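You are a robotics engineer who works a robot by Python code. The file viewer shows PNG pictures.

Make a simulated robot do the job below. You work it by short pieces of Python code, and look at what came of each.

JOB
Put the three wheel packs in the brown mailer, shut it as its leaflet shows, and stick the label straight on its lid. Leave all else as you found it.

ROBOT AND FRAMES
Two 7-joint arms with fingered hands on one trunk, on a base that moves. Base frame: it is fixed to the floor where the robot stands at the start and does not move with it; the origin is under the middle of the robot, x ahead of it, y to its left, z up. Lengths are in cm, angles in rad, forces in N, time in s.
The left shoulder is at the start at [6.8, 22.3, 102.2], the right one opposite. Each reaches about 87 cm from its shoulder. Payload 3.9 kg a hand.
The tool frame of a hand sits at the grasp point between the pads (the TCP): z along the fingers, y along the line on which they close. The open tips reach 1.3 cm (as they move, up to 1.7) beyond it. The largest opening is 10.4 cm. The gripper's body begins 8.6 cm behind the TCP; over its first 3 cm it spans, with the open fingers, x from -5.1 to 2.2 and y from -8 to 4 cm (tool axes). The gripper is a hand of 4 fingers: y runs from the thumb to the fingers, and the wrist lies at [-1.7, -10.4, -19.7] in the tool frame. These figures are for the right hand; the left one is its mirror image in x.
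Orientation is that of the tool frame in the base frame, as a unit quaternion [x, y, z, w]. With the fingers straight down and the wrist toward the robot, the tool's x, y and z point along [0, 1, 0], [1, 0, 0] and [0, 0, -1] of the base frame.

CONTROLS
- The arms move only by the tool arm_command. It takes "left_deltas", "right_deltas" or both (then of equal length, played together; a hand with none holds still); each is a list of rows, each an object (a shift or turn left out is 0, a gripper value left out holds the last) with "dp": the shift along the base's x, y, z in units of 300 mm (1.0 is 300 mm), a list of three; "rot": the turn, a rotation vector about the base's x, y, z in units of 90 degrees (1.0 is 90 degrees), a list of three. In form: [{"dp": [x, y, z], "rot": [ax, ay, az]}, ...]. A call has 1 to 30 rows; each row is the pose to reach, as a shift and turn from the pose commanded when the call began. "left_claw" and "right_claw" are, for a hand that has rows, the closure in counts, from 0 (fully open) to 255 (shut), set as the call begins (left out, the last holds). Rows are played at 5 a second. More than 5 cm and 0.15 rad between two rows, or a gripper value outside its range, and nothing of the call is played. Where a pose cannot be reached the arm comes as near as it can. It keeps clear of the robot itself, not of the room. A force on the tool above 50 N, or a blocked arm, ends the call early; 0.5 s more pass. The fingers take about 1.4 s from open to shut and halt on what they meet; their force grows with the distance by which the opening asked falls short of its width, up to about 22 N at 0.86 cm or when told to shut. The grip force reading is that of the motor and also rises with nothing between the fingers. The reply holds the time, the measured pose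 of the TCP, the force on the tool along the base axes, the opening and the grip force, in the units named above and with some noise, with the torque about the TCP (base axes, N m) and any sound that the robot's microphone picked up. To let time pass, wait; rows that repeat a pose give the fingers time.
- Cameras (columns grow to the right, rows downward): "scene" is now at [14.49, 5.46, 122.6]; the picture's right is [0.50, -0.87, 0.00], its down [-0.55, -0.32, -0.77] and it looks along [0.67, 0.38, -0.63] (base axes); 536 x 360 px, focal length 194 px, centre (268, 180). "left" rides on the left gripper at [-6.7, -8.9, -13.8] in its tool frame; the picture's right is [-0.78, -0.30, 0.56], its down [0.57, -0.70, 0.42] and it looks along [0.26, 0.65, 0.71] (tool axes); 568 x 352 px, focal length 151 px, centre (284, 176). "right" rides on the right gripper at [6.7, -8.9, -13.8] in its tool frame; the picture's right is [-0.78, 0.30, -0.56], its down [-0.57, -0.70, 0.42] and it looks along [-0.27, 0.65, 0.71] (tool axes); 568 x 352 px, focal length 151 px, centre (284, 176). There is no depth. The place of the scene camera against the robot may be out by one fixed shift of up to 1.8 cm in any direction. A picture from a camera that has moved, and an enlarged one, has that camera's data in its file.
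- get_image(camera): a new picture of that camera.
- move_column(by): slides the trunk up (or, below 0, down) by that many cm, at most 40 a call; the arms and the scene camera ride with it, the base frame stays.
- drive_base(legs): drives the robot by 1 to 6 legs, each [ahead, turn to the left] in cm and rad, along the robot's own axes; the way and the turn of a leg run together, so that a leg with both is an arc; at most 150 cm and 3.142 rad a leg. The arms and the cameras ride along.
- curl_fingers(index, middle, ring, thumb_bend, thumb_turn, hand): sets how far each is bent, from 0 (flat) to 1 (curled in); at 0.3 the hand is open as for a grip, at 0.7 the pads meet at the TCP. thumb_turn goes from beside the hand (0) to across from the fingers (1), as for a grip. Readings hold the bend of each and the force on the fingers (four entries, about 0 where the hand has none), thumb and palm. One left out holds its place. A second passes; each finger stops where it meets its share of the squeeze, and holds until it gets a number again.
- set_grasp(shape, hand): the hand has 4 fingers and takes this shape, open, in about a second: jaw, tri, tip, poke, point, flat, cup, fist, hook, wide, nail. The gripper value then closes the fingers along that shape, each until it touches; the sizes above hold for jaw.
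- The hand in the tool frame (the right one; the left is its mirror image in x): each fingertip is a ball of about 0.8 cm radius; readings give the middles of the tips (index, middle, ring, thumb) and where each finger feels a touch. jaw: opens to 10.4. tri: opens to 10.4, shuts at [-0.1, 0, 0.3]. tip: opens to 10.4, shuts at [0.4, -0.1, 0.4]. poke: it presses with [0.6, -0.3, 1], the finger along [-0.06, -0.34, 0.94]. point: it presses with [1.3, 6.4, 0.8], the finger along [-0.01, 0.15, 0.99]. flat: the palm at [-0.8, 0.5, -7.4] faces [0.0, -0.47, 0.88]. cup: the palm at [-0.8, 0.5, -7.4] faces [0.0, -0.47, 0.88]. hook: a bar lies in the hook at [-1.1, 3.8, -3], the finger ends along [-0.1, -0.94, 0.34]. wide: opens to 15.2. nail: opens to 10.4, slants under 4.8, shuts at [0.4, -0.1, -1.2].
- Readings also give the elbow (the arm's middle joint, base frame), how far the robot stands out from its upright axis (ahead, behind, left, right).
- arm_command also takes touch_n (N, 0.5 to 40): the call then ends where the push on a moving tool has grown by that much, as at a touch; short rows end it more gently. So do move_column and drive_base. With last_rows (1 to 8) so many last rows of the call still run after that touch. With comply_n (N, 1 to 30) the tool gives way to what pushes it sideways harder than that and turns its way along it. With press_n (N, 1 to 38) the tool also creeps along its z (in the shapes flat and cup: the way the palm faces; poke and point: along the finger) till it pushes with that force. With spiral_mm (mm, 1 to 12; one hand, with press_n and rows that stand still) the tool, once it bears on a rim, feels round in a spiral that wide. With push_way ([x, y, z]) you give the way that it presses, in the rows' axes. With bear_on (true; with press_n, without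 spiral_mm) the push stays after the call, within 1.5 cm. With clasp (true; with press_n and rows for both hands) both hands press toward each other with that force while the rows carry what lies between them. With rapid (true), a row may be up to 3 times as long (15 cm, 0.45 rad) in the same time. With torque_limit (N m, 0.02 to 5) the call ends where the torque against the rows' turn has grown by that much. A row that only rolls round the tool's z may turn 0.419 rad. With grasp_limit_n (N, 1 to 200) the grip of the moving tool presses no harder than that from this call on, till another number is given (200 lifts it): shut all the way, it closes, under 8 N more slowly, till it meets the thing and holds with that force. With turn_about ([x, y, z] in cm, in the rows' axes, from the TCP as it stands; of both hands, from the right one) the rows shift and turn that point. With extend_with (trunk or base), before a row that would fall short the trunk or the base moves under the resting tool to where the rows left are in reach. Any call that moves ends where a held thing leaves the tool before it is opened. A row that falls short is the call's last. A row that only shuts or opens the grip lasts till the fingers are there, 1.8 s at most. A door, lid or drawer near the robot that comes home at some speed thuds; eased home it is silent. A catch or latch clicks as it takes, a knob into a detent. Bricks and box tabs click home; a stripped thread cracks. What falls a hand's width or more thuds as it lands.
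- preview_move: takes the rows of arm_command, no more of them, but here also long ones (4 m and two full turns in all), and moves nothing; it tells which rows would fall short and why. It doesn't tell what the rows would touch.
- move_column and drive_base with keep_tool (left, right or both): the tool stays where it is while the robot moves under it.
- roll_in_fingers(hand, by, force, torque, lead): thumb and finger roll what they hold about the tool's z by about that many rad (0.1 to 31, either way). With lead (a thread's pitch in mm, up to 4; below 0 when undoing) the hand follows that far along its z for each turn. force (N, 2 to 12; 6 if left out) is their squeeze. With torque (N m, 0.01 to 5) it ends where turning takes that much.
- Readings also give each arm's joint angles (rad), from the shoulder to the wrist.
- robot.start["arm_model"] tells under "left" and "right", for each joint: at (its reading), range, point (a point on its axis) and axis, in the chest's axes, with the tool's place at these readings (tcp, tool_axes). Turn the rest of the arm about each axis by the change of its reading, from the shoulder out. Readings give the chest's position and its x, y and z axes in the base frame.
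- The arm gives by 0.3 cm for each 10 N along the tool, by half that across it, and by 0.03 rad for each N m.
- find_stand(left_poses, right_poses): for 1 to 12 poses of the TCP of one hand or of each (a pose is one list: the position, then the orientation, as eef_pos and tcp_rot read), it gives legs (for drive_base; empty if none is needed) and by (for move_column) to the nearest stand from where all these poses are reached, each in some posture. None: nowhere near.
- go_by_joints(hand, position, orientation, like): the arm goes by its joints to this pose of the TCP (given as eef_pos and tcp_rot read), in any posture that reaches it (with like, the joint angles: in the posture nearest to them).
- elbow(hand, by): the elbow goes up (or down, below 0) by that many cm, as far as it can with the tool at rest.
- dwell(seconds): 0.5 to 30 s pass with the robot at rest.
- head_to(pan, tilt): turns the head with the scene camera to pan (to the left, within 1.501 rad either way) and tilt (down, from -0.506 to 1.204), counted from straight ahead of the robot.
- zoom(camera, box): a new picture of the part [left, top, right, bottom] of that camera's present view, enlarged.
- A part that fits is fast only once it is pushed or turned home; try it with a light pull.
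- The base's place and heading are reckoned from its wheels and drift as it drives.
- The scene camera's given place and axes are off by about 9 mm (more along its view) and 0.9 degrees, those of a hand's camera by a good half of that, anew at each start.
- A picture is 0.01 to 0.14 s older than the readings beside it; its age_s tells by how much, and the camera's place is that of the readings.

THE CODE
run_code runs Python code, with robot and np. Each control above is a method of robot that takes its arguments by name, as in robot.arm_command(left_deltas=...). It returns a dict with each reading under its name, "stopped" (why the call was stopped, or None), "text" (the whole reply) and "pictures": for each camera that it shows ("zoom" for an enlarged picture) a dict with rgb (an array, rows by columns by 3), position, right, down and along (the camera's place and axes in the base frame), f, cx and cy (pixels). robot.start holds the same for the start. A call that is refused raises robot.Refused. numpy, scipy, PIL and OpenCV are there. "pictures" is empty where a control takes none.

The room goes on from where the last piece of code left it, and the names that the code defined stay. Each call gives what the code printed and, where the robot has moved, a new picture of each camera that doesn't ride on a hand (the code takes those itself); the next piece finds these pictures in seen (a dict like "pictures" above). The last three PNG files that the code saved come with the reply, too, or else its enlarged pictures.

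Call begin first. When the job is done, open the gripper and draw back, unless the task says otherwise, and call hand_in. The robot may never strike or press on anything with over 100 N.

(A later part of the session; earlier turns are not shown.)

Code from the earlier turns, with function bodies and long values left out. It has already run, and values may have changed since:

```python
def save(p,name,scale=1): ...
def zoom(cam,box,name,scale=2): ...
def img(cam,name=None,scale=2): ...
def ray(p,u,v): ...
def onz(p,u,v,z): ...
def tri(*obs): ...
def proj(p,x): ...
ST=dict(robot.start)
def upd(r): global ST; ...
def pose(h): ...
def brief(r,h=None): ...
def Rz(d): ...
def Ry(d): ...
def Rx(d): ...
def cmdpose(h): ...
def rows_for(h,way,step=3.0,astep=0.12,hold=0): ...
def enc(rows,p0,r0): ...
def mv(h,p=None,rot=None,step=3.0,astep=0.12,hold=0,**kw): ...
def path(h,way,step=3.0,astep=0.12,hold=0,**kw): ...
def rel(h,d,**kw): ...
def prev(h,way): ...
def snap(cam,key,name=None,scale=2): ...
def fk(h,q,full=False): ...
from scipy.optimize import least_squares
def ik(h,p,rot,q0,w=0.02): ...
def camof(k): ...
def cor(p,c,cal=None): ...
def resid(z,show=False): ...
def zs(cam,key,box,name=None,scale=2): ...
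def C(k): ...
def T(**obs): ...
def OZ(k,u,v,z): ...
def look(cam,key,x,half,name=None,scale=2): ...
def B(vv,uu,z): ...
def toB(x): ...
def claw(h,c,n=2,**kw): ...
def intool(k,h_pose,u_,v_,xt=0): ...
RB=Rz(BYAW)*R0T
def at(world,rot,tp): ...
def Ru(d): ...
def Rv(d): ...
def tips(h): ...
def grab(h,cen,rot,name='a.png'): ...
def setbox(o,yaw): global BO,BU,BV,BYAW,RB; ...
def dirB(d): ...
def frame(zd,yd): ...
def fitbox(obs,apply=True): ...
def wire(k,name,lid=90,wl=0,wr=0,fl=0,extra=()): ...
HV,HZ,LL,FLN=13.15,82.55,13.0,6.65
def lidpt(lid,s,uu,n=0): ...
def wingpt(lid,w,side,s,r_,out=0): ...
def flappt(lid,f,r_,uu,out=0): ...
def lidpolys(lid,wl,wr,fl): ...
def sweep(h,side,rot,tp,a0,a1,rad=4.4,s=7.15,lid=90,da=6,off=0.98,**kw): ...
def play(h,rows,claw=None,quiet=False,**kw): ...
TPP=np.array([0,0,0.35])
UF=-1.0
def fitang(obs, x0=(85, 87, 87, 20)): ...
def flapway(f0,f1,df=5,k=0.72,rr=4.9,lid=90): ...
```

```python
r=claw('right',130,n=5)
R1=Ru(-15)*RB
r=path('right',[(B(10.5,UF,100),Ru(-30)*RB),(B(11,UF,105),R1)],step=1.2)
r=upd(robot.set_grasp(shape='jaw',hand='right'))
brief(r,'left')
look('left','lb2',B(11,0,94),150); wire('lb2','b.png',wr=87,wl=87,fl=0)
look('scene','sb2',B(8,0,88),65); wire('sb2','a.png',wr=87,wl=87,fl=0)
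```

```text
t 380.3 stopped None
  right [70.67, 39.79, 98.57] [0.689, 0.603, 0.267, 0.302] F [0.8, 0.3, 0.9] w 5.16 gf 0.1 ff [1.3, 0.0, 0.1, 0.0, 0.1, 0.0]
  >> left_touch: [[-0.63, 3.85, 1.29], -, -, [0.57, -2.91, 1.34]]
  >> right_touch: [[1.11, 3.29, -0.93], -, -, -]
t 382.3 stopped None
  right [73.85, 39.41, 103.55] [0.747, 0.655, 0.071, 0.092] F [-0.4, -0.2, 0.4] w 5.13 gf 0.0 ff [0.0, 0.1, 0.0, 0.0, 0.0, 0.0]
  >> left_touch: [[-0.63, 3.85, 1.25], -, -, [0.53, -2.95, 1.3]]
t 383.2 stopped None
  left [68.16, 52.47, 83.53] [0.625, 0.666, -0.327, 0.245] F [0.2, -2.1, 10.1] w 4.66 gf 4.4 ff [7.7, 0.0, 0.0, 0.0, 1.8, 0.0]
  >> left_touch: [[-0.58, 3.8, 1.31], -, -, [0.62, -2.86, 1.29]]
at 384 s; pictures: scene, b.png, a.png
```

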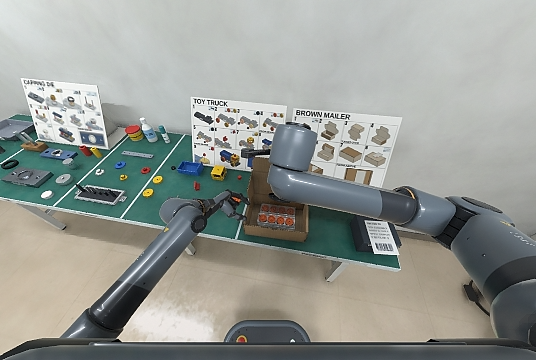

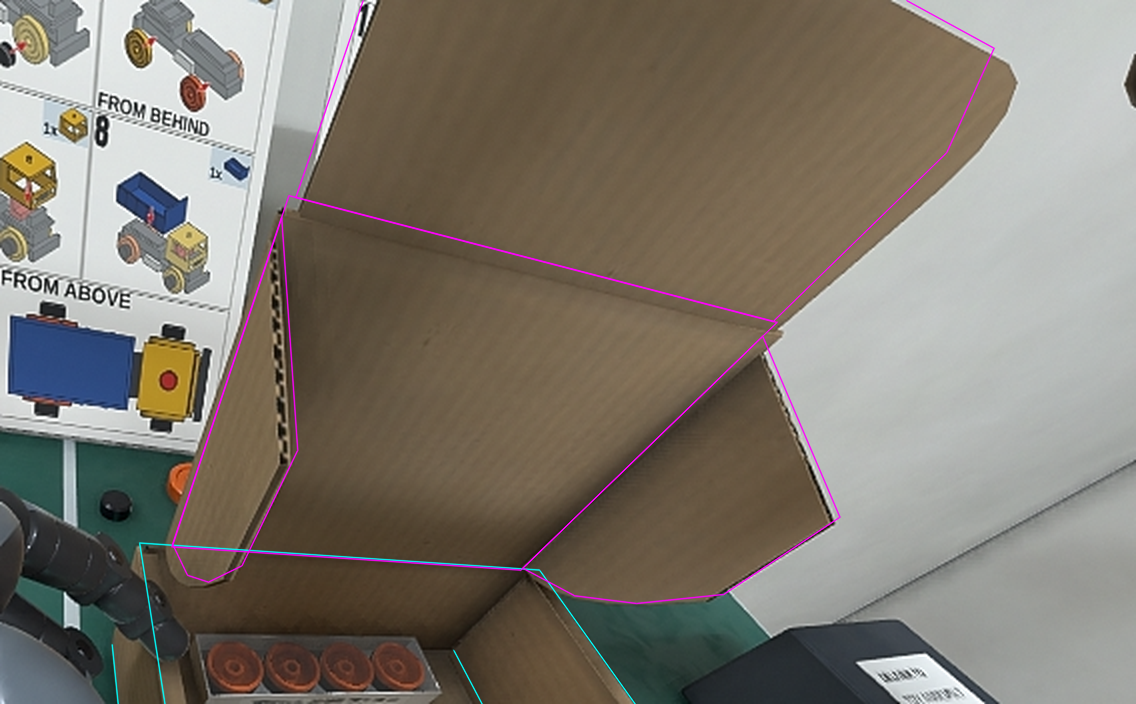

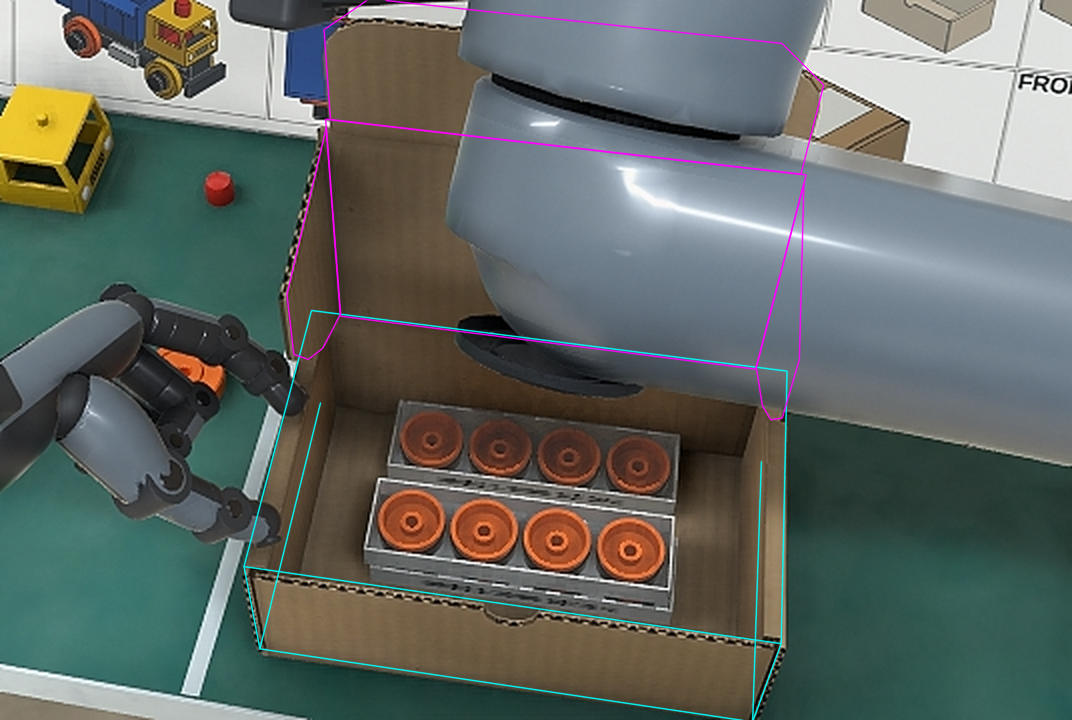

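```python
print(toB(pose('right')[0]),ST['right_joint angles'])
def deep(ph0,ph1,d=5,rr=1.5,lag=24,lid=89):
    return [(at(B(*flappt(lid,max(2,ph-lag),rr,UF)),Ru(-ph)*RB,TPP),Ru(-ph)*RB) for ph in np.arange(ph0,ph1+0.1,d)]
prev('right',deep(10,90,20))
r=mv('right',deep(10,10)[0][0]+[0,0,5],Ru(-10)*RB,step=1.2,claw=140)
r=mv('right',*deep(10,10)[0],step=0.8,touch_n=3)
if not r['stopped']:
    r=claw('right',255,n=6,grasp_limit_n=13)
    r=path('right',deep(15,55),step=1,astep=0.09,touch_n=12,hold=2); print(tips('right'),ST['right_wrist_torque'])
look('left','lb2',B(11,0,94),150); wire('lb2','b.png',lid=89,wr=87,wl=87,fl=31)
look('right','rb3',B(10,0,92),200,'c.png')
```

```text
[ 11.4   -1.05 103.52] [0.813, 0.689, -1.033, 2.187, 0.183, -1.758, 1.429]
every row is in reach
right fingertips at the last pose, as now bent (base frame): [[74.2, 40.6, 101.7], [73.9, 38.3, 102.2], [73.3, 36.0, 102.1], [73.8, 39.5, 90.2]]
t 387.2 stopped None
  right [75.27, 39.24, 102.43] [0.75, 0.656, 0.059, 0.064] F [-0.3, 0.5, 0.1] w 5.5 gf 0.6 ff [0.1, 0.1, 0.0, 0.0, 0.0, 0.0]
  >> left_touch: [[-0.6, 3.77, 1.27], -, -, [0.64, -2.88, 1.28]]
t 389.7 stopped None
  right [75.31, 39.45, 97.58] [0.749, 0.656, 0.057, 0.069] F [-0.3, 0.1, -0.3] w 4.66 gf 0.1 ff [0.1, 0.1, 0.0, 0.1, 0.1, 0.0]
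  >> left_touch: [[-0.55, 3.84, 1.31], -, -, [0.61, -2.96, 1.24]]
t 392.4 stopped None
  right [75.29, 39.48, 97.57] [0.748, 0.658, 0.056, 0.068] F [0.0, 0.8, -0.1] w 0.0 gf 13.3 ff [6.3, 4.3, 2.4, 0.1, 13.0, 0.0]
  >> left_touch: [[-0.55, 3.83, 1.36], -, -, [0.56, -2.77, 1.27]]
  >> right_touch: [[0.72, 0.03, 0.27], [-1.11, 0.04, 0.43], [-2.97, 0.08, -0.03], [-0.03, -0.36, 0.4]]
t 394.9 stopped None
  right [73.93, 39.45, 97.2] [0.667, 0.586, 0.307, 0.343] F [-1.0, 5.2, 4.3] w 0.0 gf 13.3 ff [9.0, 4.5, 3.6, 0.0, 16.2, 0.1]
  >> left_touch: [[-0.59, 3.82, 1.25], -, -, [0.57, -2.9, 1.2]]
  >> right_touch: [[0.68, 0.12, 0.2], [-1.08, 0.06, 0.24], [-3.07, 0.25, -0.08], [0.01, -0.29, 0.49]]
[[12.19 -0.34 97.48]
 [12.13 -2.1  97.39]
 [12.03 -4.02 97.82]
 [11.31 -0.97 96.37]] [-0.1, 0.25, 0.01]
at 395 s; pictures: scene, b.png, c.png
```

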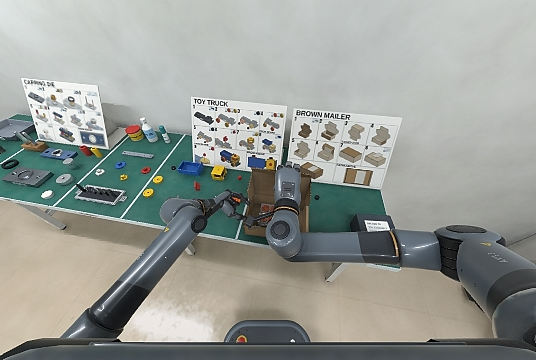

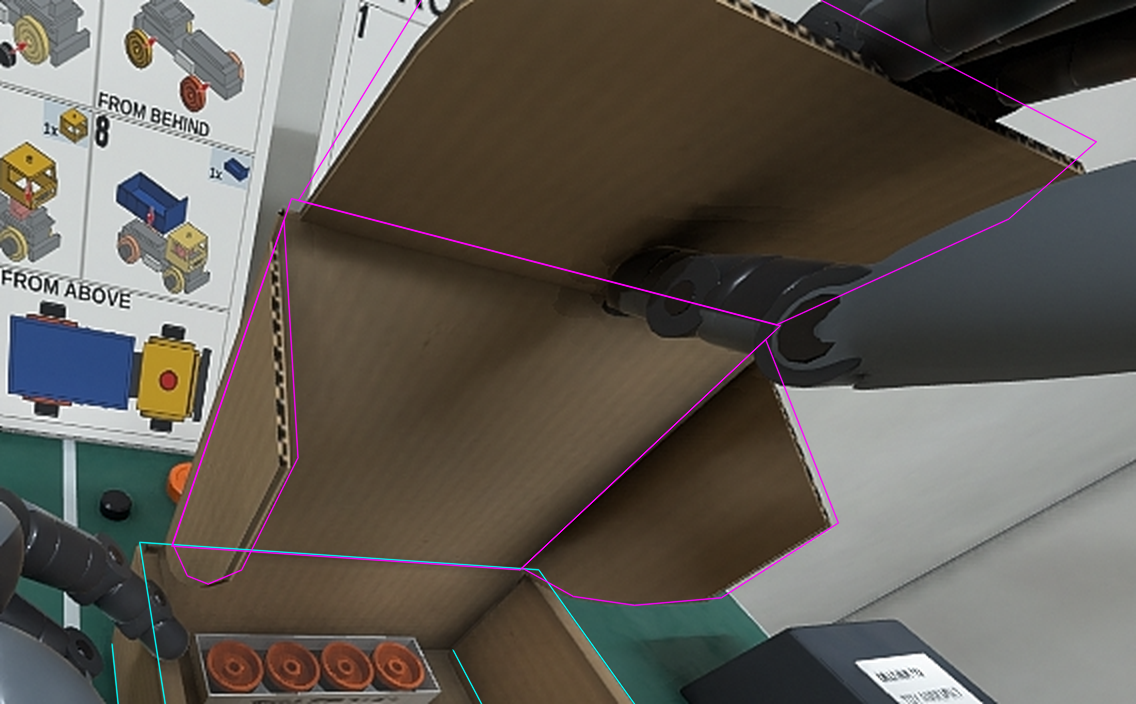

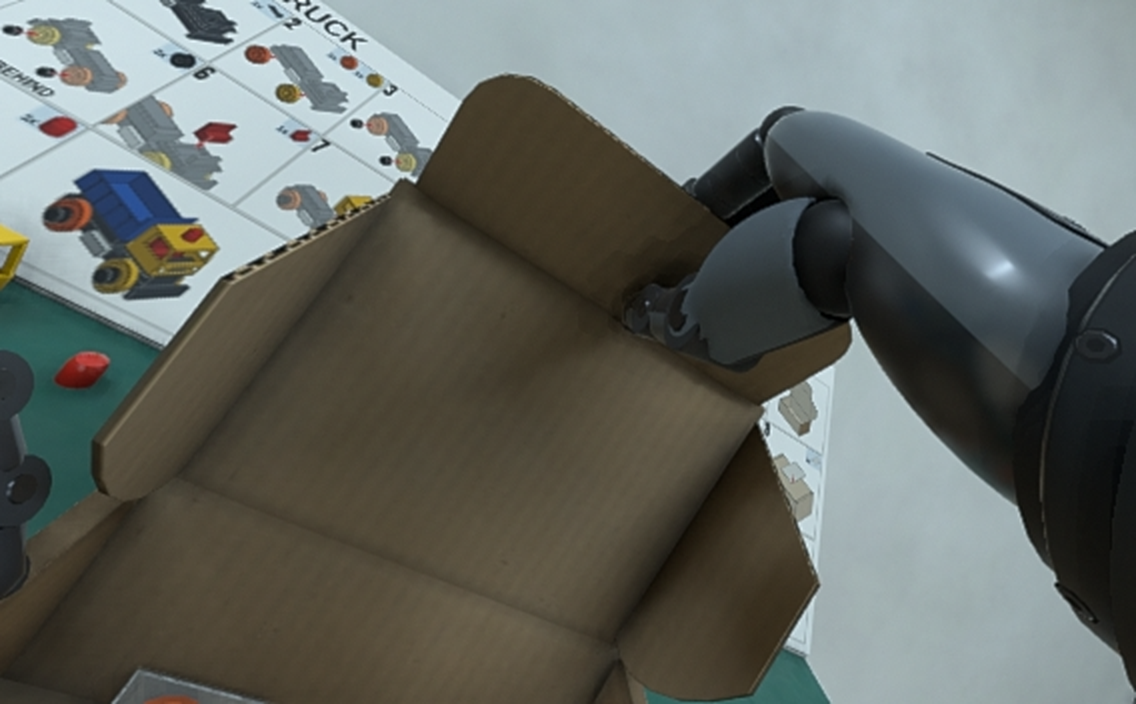

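```python
UF=-0.85
r=path('right',deep(60,88,4,lag=17,rr=1.7),step=1,astep=0.09,touch_n=10,hold=2); print(tips('right'),ST['right_wrist_torque'],ST['right_joint angles']); brief(r,'left')
look('left','lb2',B(11,0,94),150); wire('lb2','b.png',lid=89,wr=87,wl=87,fl=71)
look('right','rb3',B(10,0,92),200); wire('rb3','c.png',lid=89,wr=87,wl=87,fl=71)
```

```text
t 397.3 stopped None
  right [73.57, 39.47, 95.97] [0.543, 0.472, 0.457, 0.524] F [-1.1, 1.4, 5.2] w 0.0 gf 13.0 ff [7.9, 5.1, 4.8, 0.1, 13.6, 0.0]
  >> left_touch: [[-0.53, 3.87, 1.34], -, -, [0.61, -2.9, 1.35]]
  >> right_touch: [[0.65, 0.23, 0.3], [-1.09, 0.16, 0.33], [-3.05, 0.35, -0.11], [-0.09, -0.24, 0.57]]
[[11.51 -0.4  96.67]
 [11.62 -2.21 96.64]
 [11.19 -4.05 96.79]
 [11.43 -1.01 95.19]] [-0.12, 0.16, 0.09] [0.641, 0.503, -1.545, 1.361, -1.386, -1.787, 2.155]
t 397.3 stopped None
  left [68.12, 52.48, 83.53] [0.625, 0.666, -0.326, 0.245] F [1.7, -0.7, 8.9] w 4.66 gf 4.4 ff [7.1, 0.1, 0.0, 0.0, 1.8, 0.0]
  >> left_touch: [[-0.53, 3.87, 1.34], -, -, [0.61, -2.9, 1.35]]
  >> right_touch: [[0.65, 0.23, 0.3], [-1.09, 0.16, 0.33], [-3.05, 0.35, -0.11], [-0.09, -0.24, 0.57]]
at 397 s; pictures: scene, b.png, c.png
```

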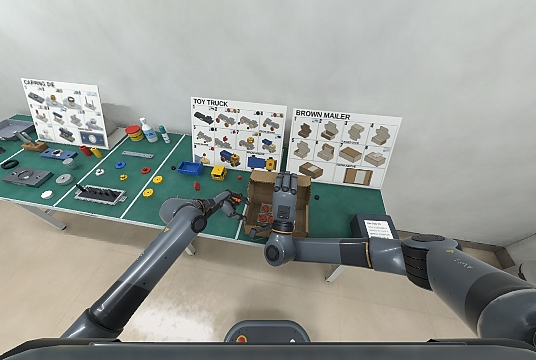

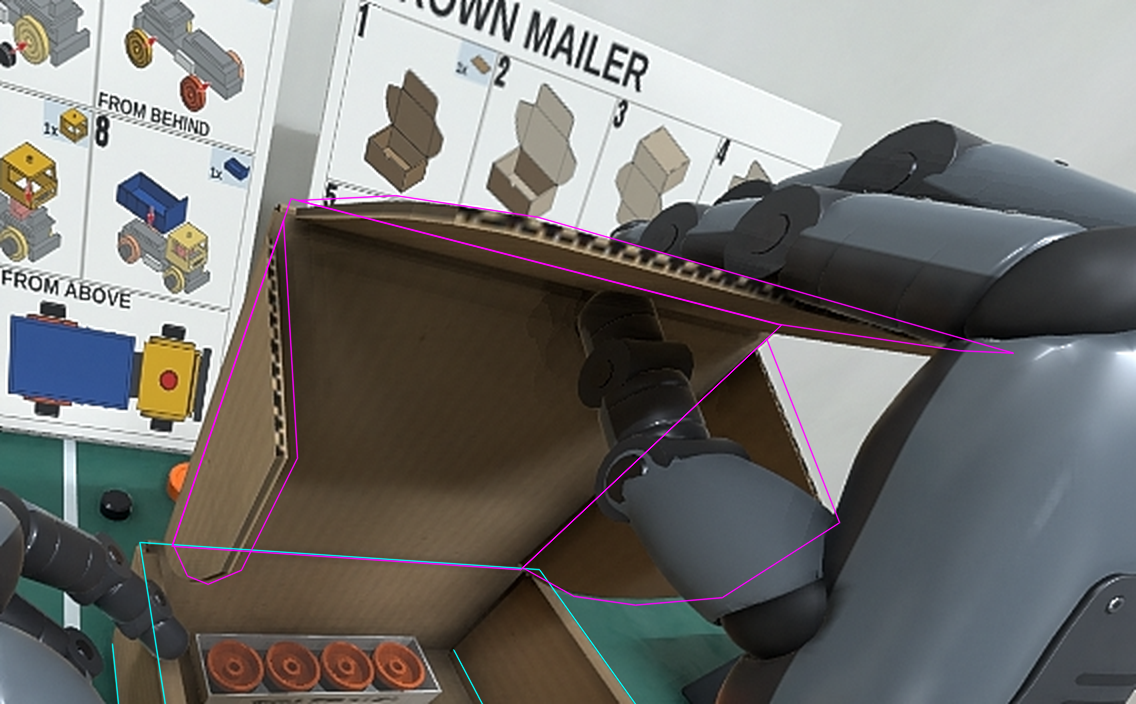

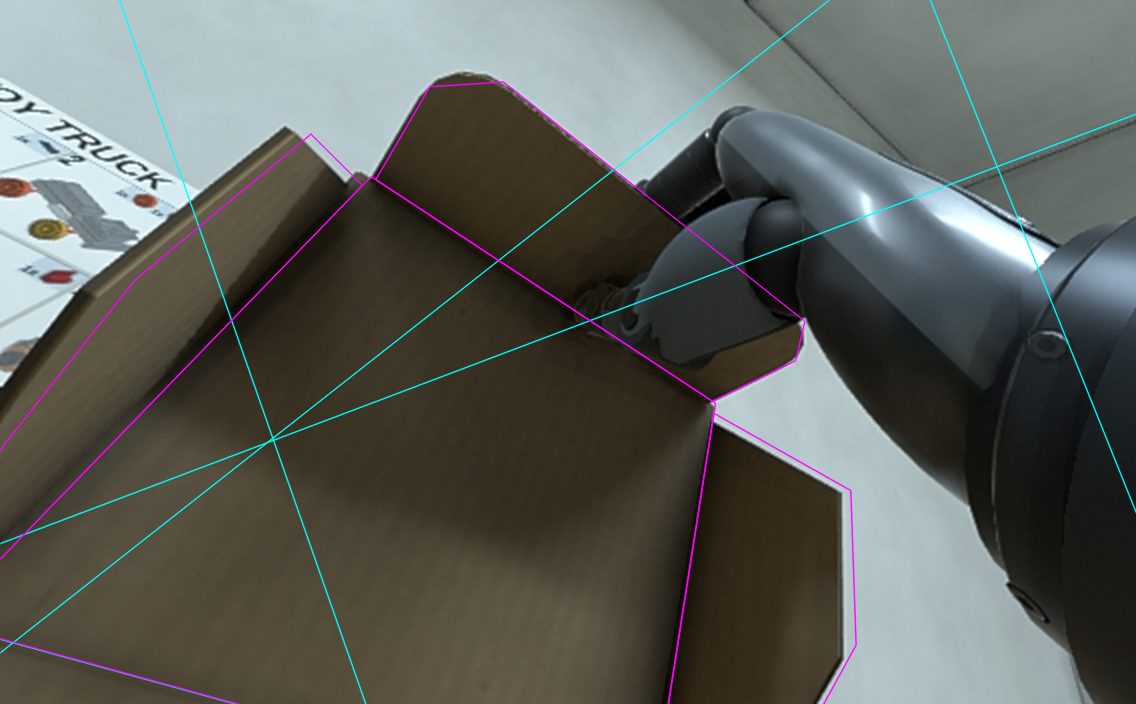

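```python
r=claw('right',120,n=5)
r=path('right',[(B(8.5,UF,98),Ru(-70)*RB),(B(5,UF,101),Ru(-55)*RB)],step=1.2,astep=0.1)
look('left','lb2',B(11,0,94),150); wire('lb2','b.png',lid=89,wr=87,wl=87,fl=40)
look('right','rb3',B(10,0,92),200,'c.png')
```

```text
t 400.6 stopped None
  right [73.47, 39.66, 95.98] [0.542, 0.472, 0.457, 0.524] F [-0.9, 0.1, 2.0] w 5.47 gf 0.0 ff [1.9, 0.1, 0.0, 0.1, 0.1, 0.0]
  >> left_touch: [[-0.59, 3.85, 1.27], -, -, [0.57, -2.87, 1.33]]
  >> right_touch: [[1.13, 3.58, -2.93], -, -, -]
t 402.5 stopped None
  right [67.77, 40.42, 100.9] [0.668, 0.583, 0.303, 0.35] F [0.3, -0.3, 0.2] w 5.47 gf 0.1 ff [0.0, 0.0, 0.0, 0.0, 0.0, 0.0]
  >> left_touch: [[-0.54, 3.81, 1.23], -, -, [0.61, -2.86, 1.31]]
at 403 s; pictures: scene, b.png, c.png
```

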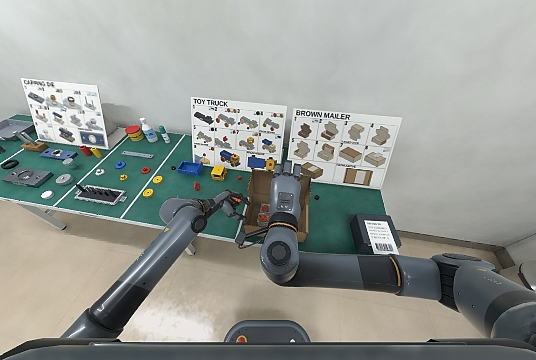

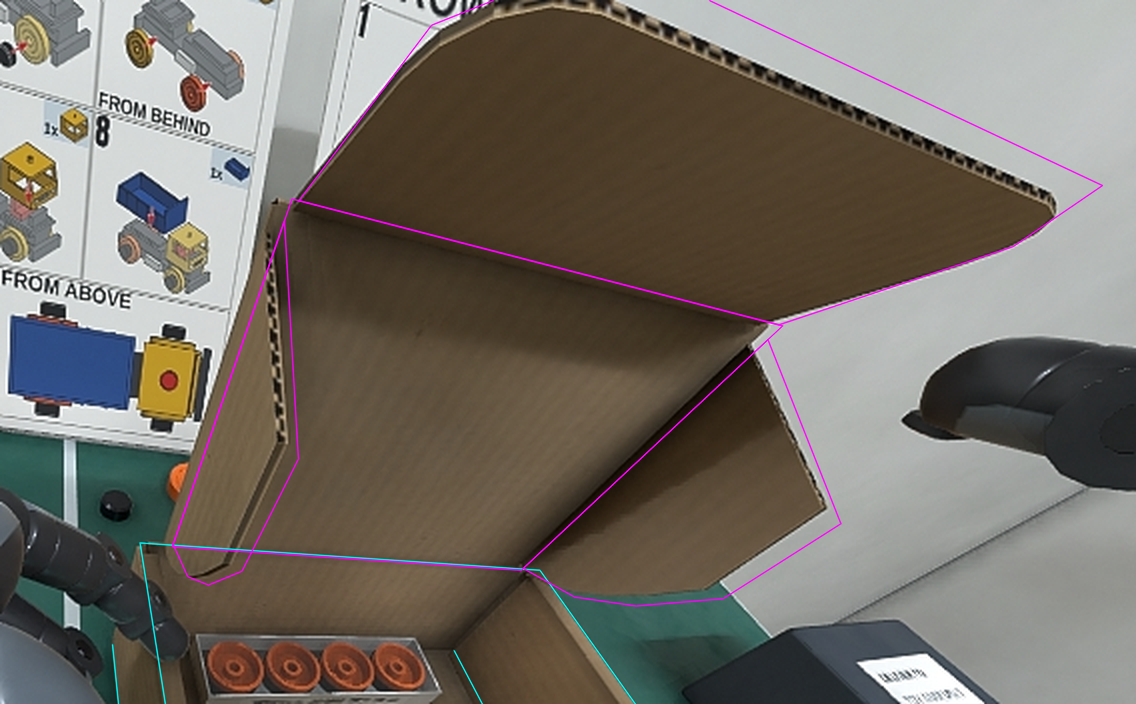

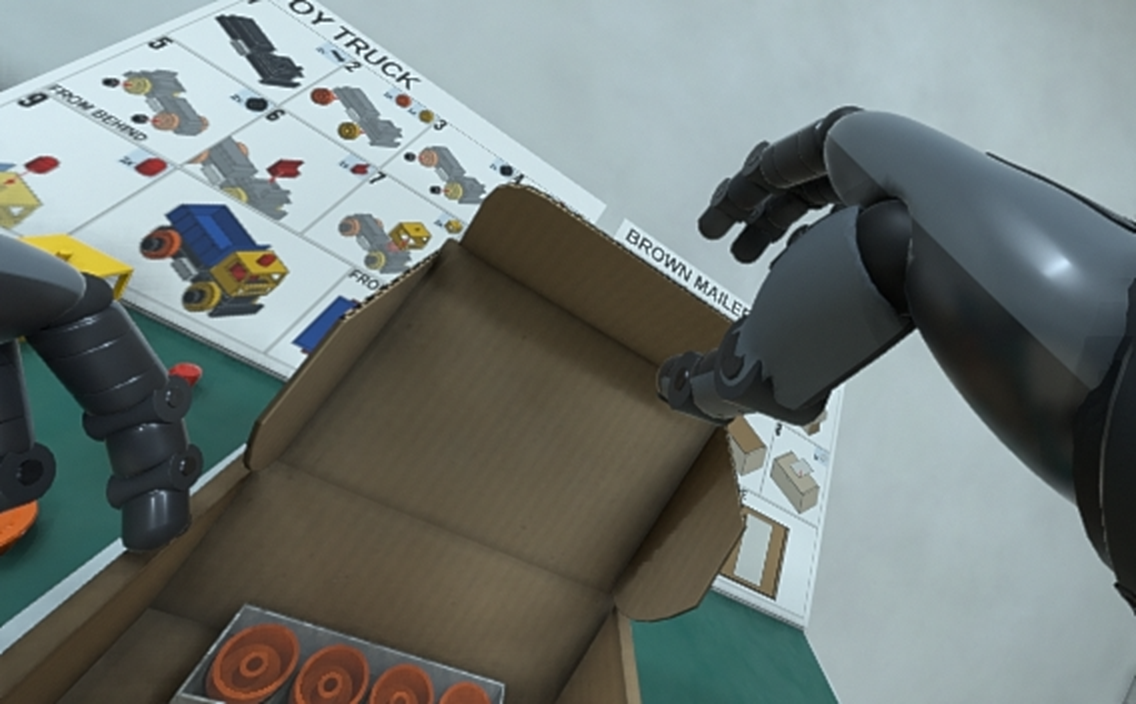

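```python
z=fitang([('lb2','cL',(276,201)),('lb2','cR',(768,324)),('lb2','wR',(826,508)),('lb2','wL',(281,443)),('lb2','fe',(800,88)),('rb3','fe',(620,243)),('rb3','cL',(447,239))],x0=(90,87,87,45))
def fw(f0,f1,df=5,rr=5.3,lid=90):
    return [(at(B(*flappt(lid,f,rr,UF)),Ru(-(46+(f-46)*0.6))*RB,TPP),Ru(-(46+(f-46)*0.6))*RB) for f in np.arange(f0,f1+0.1,df)]
p0,R0_=fw(z[3],z[3],lid=z[0])[0]
r=mv('right',p0-R0_.apply([0,0,3.5]),R0_,step=1.2,claw=170)
r=mv('right',p0,R0_,step=0.7,touch_n=3)
if not r['stopped']:
    r=claw('right',255,n=6,grasp_limit_n=13)
    r=path('right',fw(50,105),step=1,astep=0.09,touch_n=14,hold=2); print(tips('right'),ST['right_wrist_torque'])
look('left','lb2',B(11,0,94),150); wire('lb2','b.png',lid=90,wr=87,wl=87,fl=105)
look('right','rb3',B(10,0,92),200,'c.png')
```

```text
lid,wl,wr,fl [90.7 83.4 93.7 46.6] maxres 0.31
t 403.4 stopped None
  right [69.31, 40.2, 101.94] [0.692, 0.606, 0.259, 0.295] F [1.5, -0.4, -0.5] w 3.85 gf 4.8 ff [0.0, 0.1, 0.0, 0.1, 0.0, 0.1]
  >> left_touch: [[-0.58, 3.71, 1.25], -, -, [0.56, -2.89, 1.28]]
t 405.3 stopped None
  right [71.68, 39.61, 99.44] [0.692, 0.605, 0.26, 0.296] F [-0.4, 0.6, 0.4] w 3.47 gf 0.1 ff [0.1, 0.0, 0.0, 0.0, 0.0, 0.0]
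  >> left_touch: [[-0.54, 3.8, 1.29], -, -, [0.52, -2.96, 1.28]]
t 408.2 stopped None
  right [71.71, 39.6, 99.49] [0.691, 0.606, 0.261, 0.296] F [0.8, 0.3, 0.6] w 0.0 gf 13.4 ff [7.4, 2.3, 2.7, 0.0, 11.8, 0.0]
  >> left_touch: [[-0.67, 3.85, 1.33], -, -, [0.59, -2.89, 1.35]]
  >> right_touch: [[0.71, -0.11, 0.43], [-1.11, -0.11, 0.35], [-3.03, -0.04, 0.05], [0.0, -0.42, 0.31]]
t 411.2 stopped None
  right [69.98, 40.13, 94.52] [0.568, 0.494, 0.435, 0.494] F [-1.8, -4.5, 6.8] w 0.0 gf 12.9 ff [15.5, 3.1, 1.7, 0.0, 13.5, 0.0]
  >> left_touch: [[-0.56, 3.76, 1.25], -, -, [0.6, -2.89, 1.27]]
  >> right_touch: [[0.69, 0.0, 0.61], [-1.14, 0.0, 0.63], [-3.05, -0.09, 0.15], [0.0, -0.5, -0.37]]
[[ 8.01 -0.19 94.91]
 [ 7.93 -1.89 95.08]
 [ 7.5  -3.89 95.02]
 [ 7.69 -0.82 93.36]] [-0.05, -0.2, 0.03]
at 411 s; pictures: scene, b.png, c.png
```

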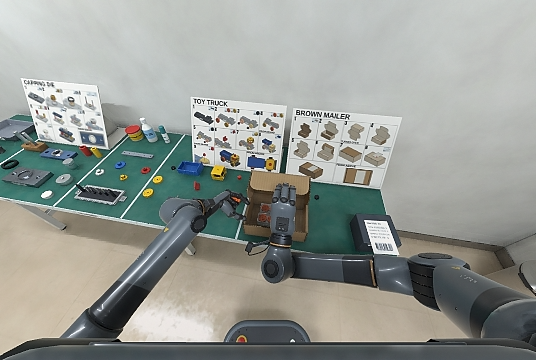

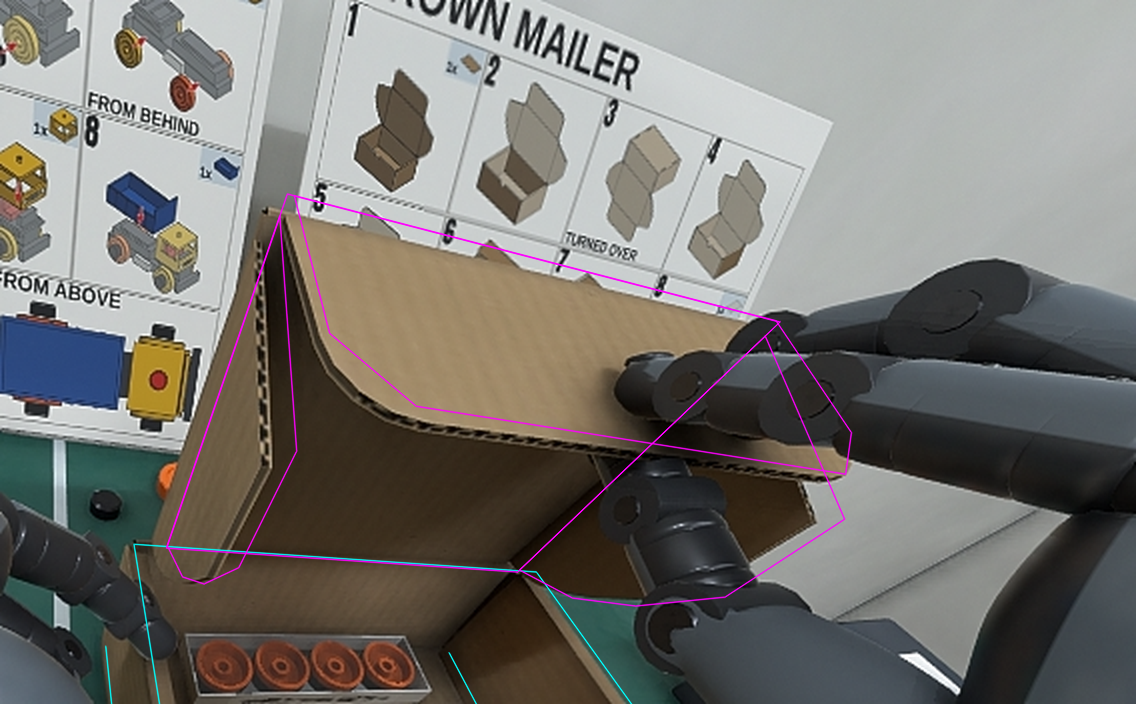

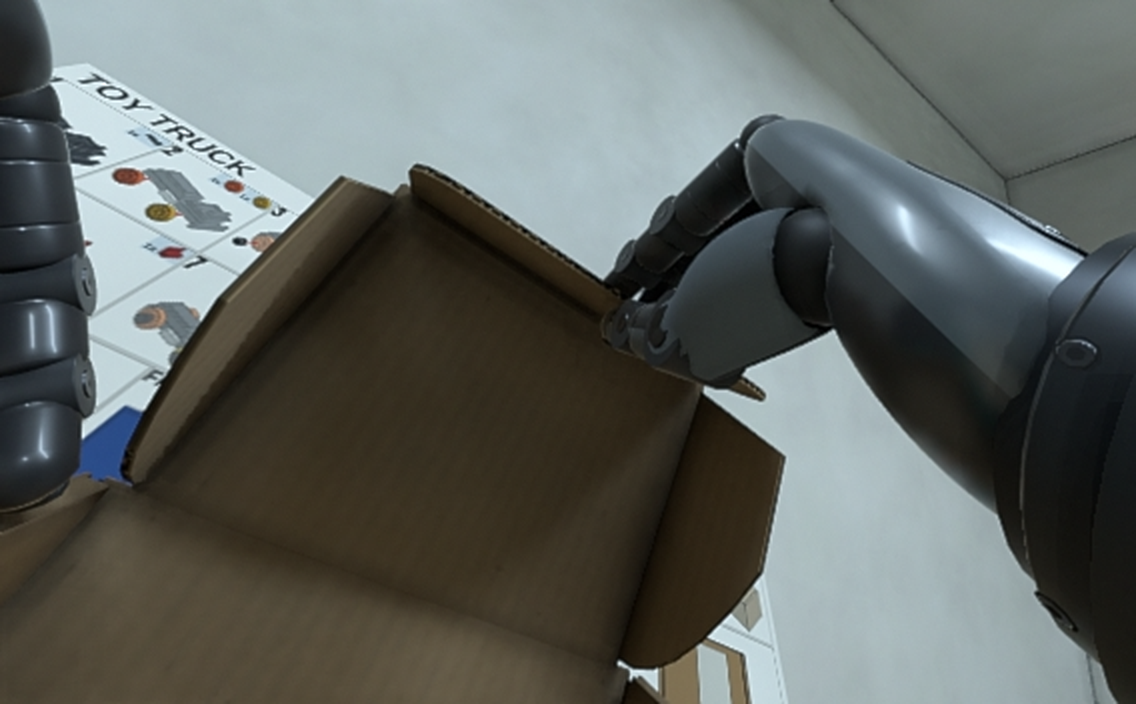

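```python
r=upd(robot.curl_fingers(hand='right',thumb_bend=0.42)); r=upd(robot.dwell(seconds=0.5)); brief(r,'right'); print(r['right_fingertips'],tips('right'))
def fw2(f0,f1,tp,df=4,rr=5.3,lid=90,u0=-1.0):
    out=[]
    for f in np.arange(f0,f1+0.1,df):
        Rr=Ru(-(81-(f-105)*0.3))*RB; out.append((at(B(*flappt(lid,f,rr,u0,0.98)),Rr,tp),Rr))
    return out
tp=(np.array(ST['right_fingertips'][0])+np.array(ST['right_fingertips'][1]))/2; print(flappt(90,105,5.3,-1,0.98))
look('left','lb2',B(11,0,94),150); wire('lb2','a.png',lid=90,wr=87,wl=87,fl=105)
if tips('right')[0][0]>7.2:
    r=path('right',fw2(107,135,tp),step=1,astep=0.09,touch_n=12,hold=2); print(tips('right'),ST['right_wrist_torque'])
look('left','lb2',B(11,0,94),150); wire('lb2','b.png',lid=90,wr=87,wl=87,fl=135)
look('right','rb3',B(10,0,92),200,'c.png')
```

```text
t 413.0 stopped None
  right [70.09, 40.13, 94.32] [0.57, 0.497, 0.432, 0.491] F [-0.5, -1.0, 3.1] w 3.5 gf 1.4 ff [3.0, 0.0, 0.0, 0.0, 0.0, 0.0]
  >> left_touch: [[-0.61, 3.79, 1.25], -, -, [0.62, -2.96, 1.29]]
  >> right_touch: [[0.69, -0.17, 0.71], -, -, -]
[[0.71, 0.37, 0.34], [-1.08, 0.57, 0.36], [-3.03, 0.52, -0.03], [-0.61, -4.42, 0.25]] [[ 7.96 -0.13 94.64]
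 [ 8.01 -1.92 94.83]
 [ 7.62 -3.87 94.83]
 [ 7.18 -1.43 89.91]]
[ 7.777 -1.    95.125]
t 415.2 stopped None
  right [70.7, 40.26, 92.15] [0.607, 0.534, 0.387, 0.443] F [-1.1, -0.6, 3.7] w 3.53 gf 1.8 ff [0.8, 3.1, 0.0, 0.1, 0.1, 0.0]
  >> left_touch: [[-0.55, 3.83, 1.29], -, -, [0.63, -2.94, 1.34]]
  >> right_touch: [[0.69, 0.09, 1.0], [-0.87, 0.39, 1.16], -, -]
[[ 8.76  0.09 92.4 ]
 [ 8.82 -1.73 92.69]
 [ 8.3  -3.66 92.66]
 [ 7.04 -1.26 87.87]] [-0.05, -0.03, -0.05]
at 415 s; pictures: scene, a.png, b.png, c.png
```

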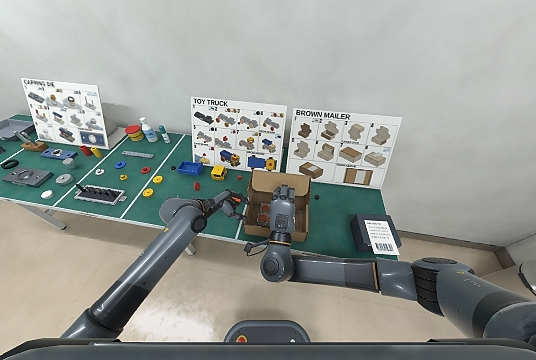

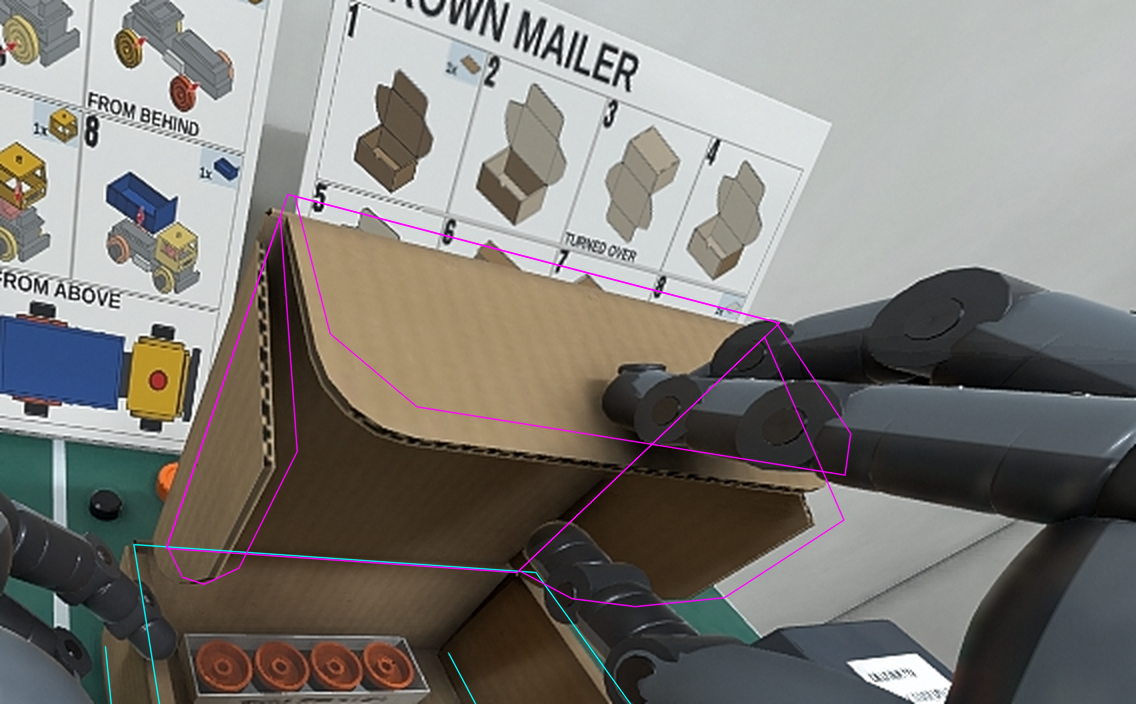

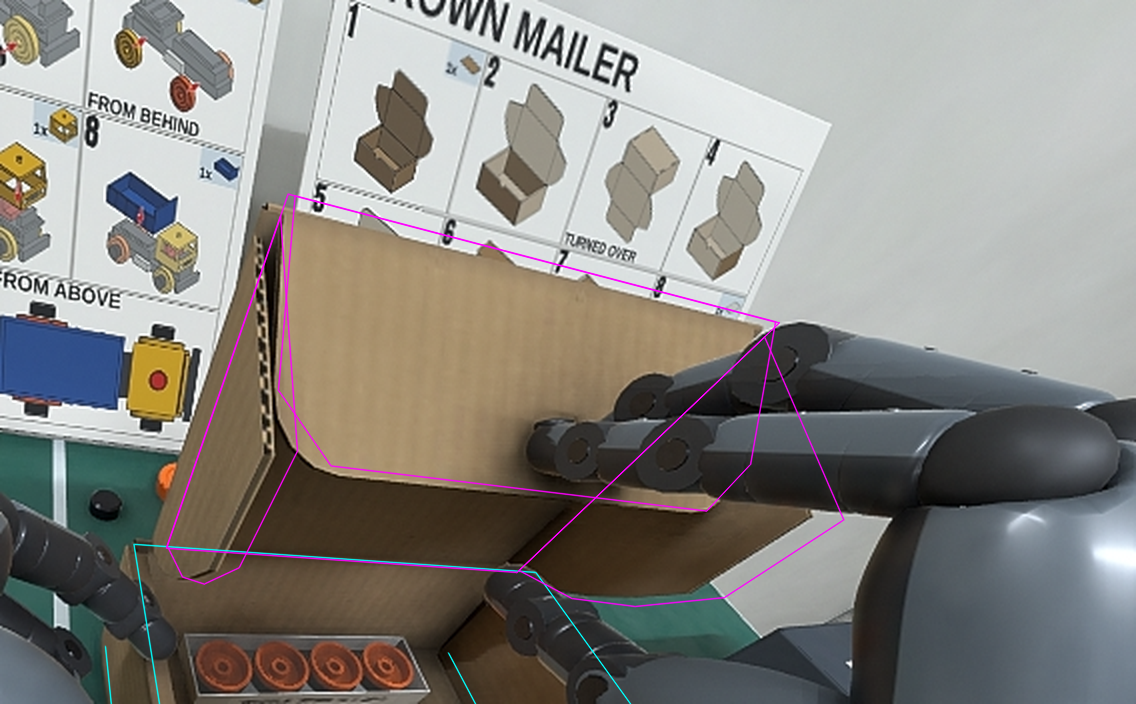

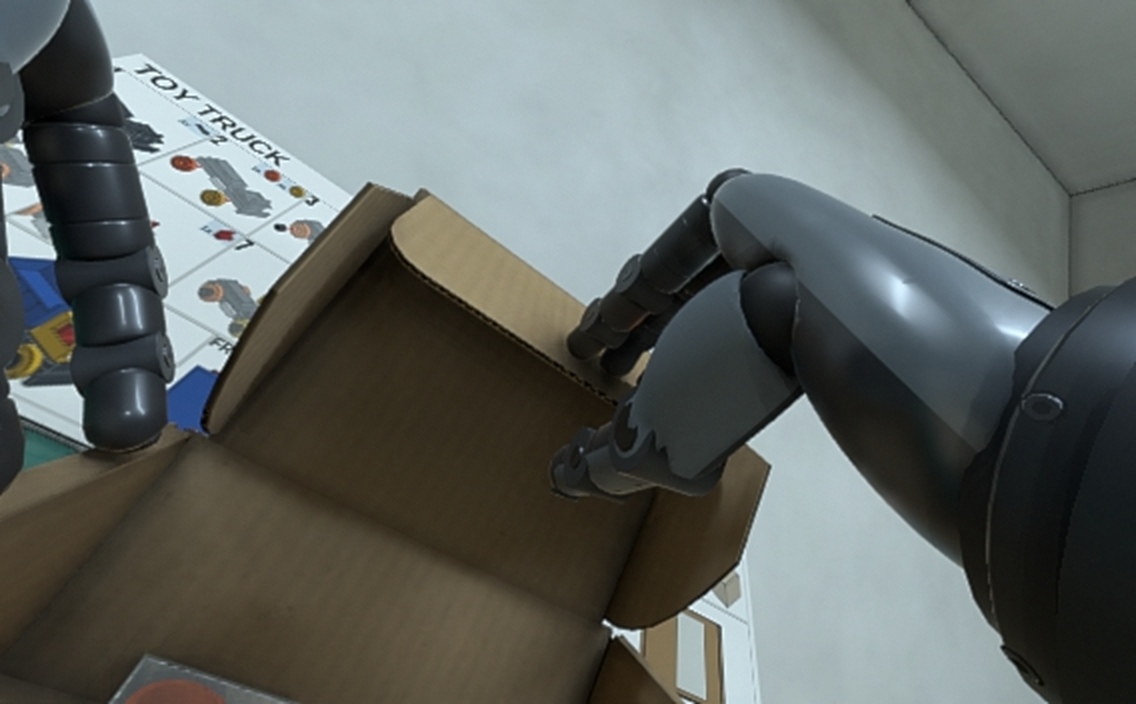

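```python
r=path('right',fw2(137,153,tp),step=1,astep=0.09,touch_n=10,hold=4); print(tips('right'),ST['right_wrist_torque'])
look('left','lb2',B(11,0,94),150); wire('lb2','a.png',lid=90,wr=87,wl=87,fl=153)
r=path('right',fw2(93,153,tp,df=10)[::-1],step=1,astep=0.09)
r=path('right',[(B(2,-2,99),Ru(-60)*RB)],step=1.5)
look('left','lb2',B(11,0,94),150); wire('lb2','b.png',lid=90,wr=87,wl=87,fl=105)
look('right','rb3',B(10,0,90),200,'c.png')
```

```text
t 417.5 stopped None
  right [71.71, 40.0, 91.2] [0.629, 0.548, 0.364, 0.414] F [-2.3, 0.7, 6.7] w 3.39 gf 3.8 ff [1.9, 5.5, 0.0, 0.0, 0.1, 0.0]
  >> left_touch: [[-0.54, 3.91, 1.29], -, -, [0.64, -2.86, 1.24]]
  >> right_touch: [[0.64, -0.12, 0.93], [-0.9, 0.39, 1.13], -, -]
[[ 9.72 -0.04 91.31]
 [ 9.86 -1.84 91.71]
 [ 9.37 -3.79 91.68]
 [ 7.69 -1.35 87.03]] [-0.03, -0.09, -0.02]
t 419.4 stopped None
  right [70.16, 40.24, 95.32] [0.558, 0.491, 0.439, 0.505] F [0.6, 0.2, 0.3] w 3.49 gf 0.0 ff [0.1, 0.0, 0.0, 0.0, 0.1, 0.0]
  >> left_touch: [[-0.65, 3.76, 1.29], -, -, [0.62, -2.86, 1.29]]
t 420.9 stopped None
  right [64.38, 39.47, 99.09] [0.654, 0.568, 0.328, 0.377] F [-0.2, -0.3, 0.1] w 3.62 gf 0.2 ff [0.1, 0.0, 0.1, 0.0, 0.0, 0.0]
  >> left_touch: [[-0.66, 3.77, 1.41], -, -, [0.57, -2.93, 1.29]]
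at 421 s; pictures: scene, a.png, b.png, c.png
```

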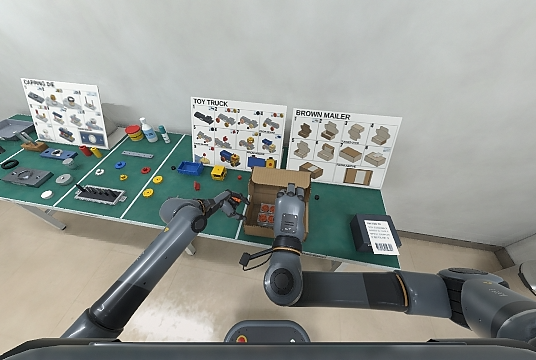

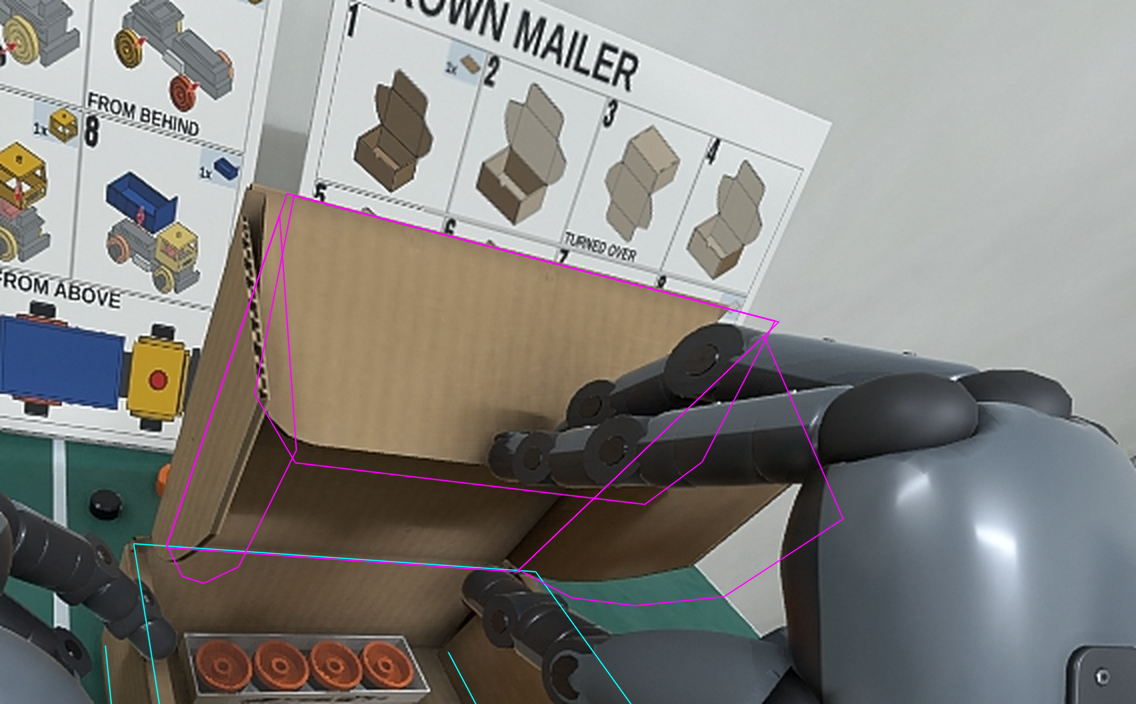

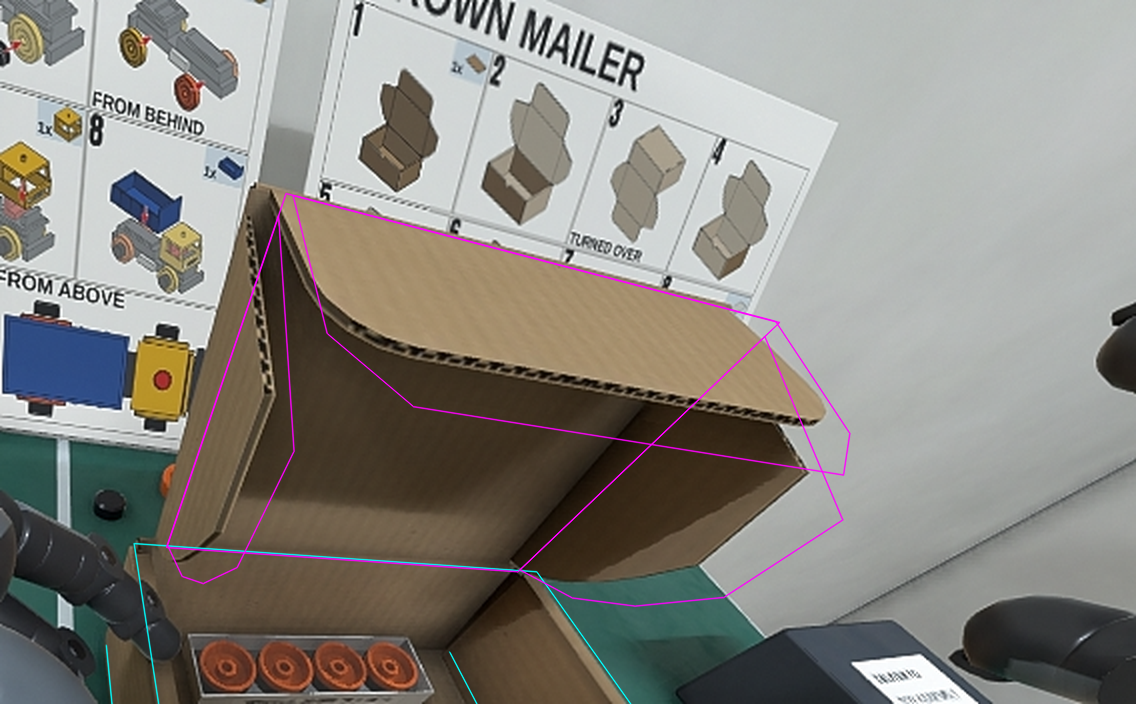

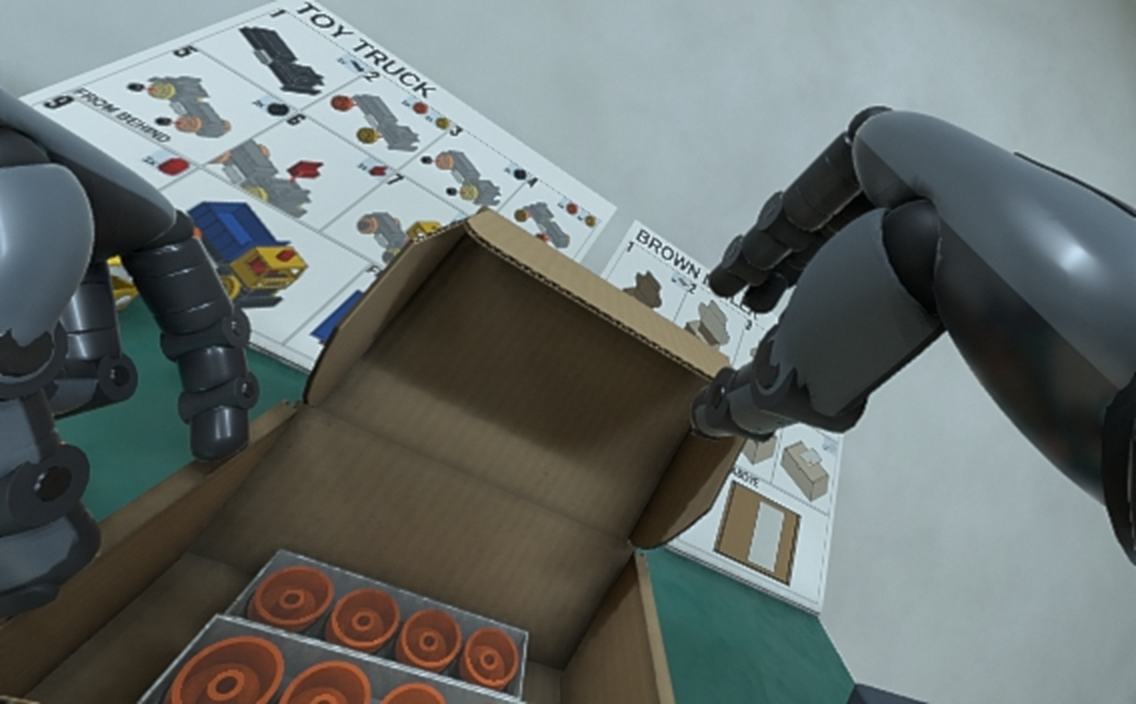

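```python
r=path('right',[(B(0,-12,102),Ru(-30)*RB),(B(1,-22,98),Rz(50)*RB)],step=3); print(ST['right_joint angles'])
look('left','lb2',B(11,0,90),170,'b.png')
look('right','rb3',B(9,0,87),110,'c.png')
look('scene','sb2',B(8,0,86),60,'a.png')
```

```text
t 422.6 stopped reach
  right [61.52, 31.44, 101.54] [0.719, 0.631, 0.194, 0.218] F [0.7, -0.2, 0.2] w 3.62 gf 0.1 ff [0.0, 0.0, 0.0, 0.0, 0.0, 0.0]
  >> left_touch: [[-0.52, 3.69, 1.27], -, -, [0.62, -3.02, 1.32]]
  >> right hand out of reach, approached as far as the arm can: row 5 (row 5: the arm would meet the robot's body; short by 1.4 cm and 0.07 rad)
[-0.136, 0.672, -0.939, 2.512, -0.88, -1.388, 1.192]
at 423 s; pictures: scene, b.png, c.png, a.png
```

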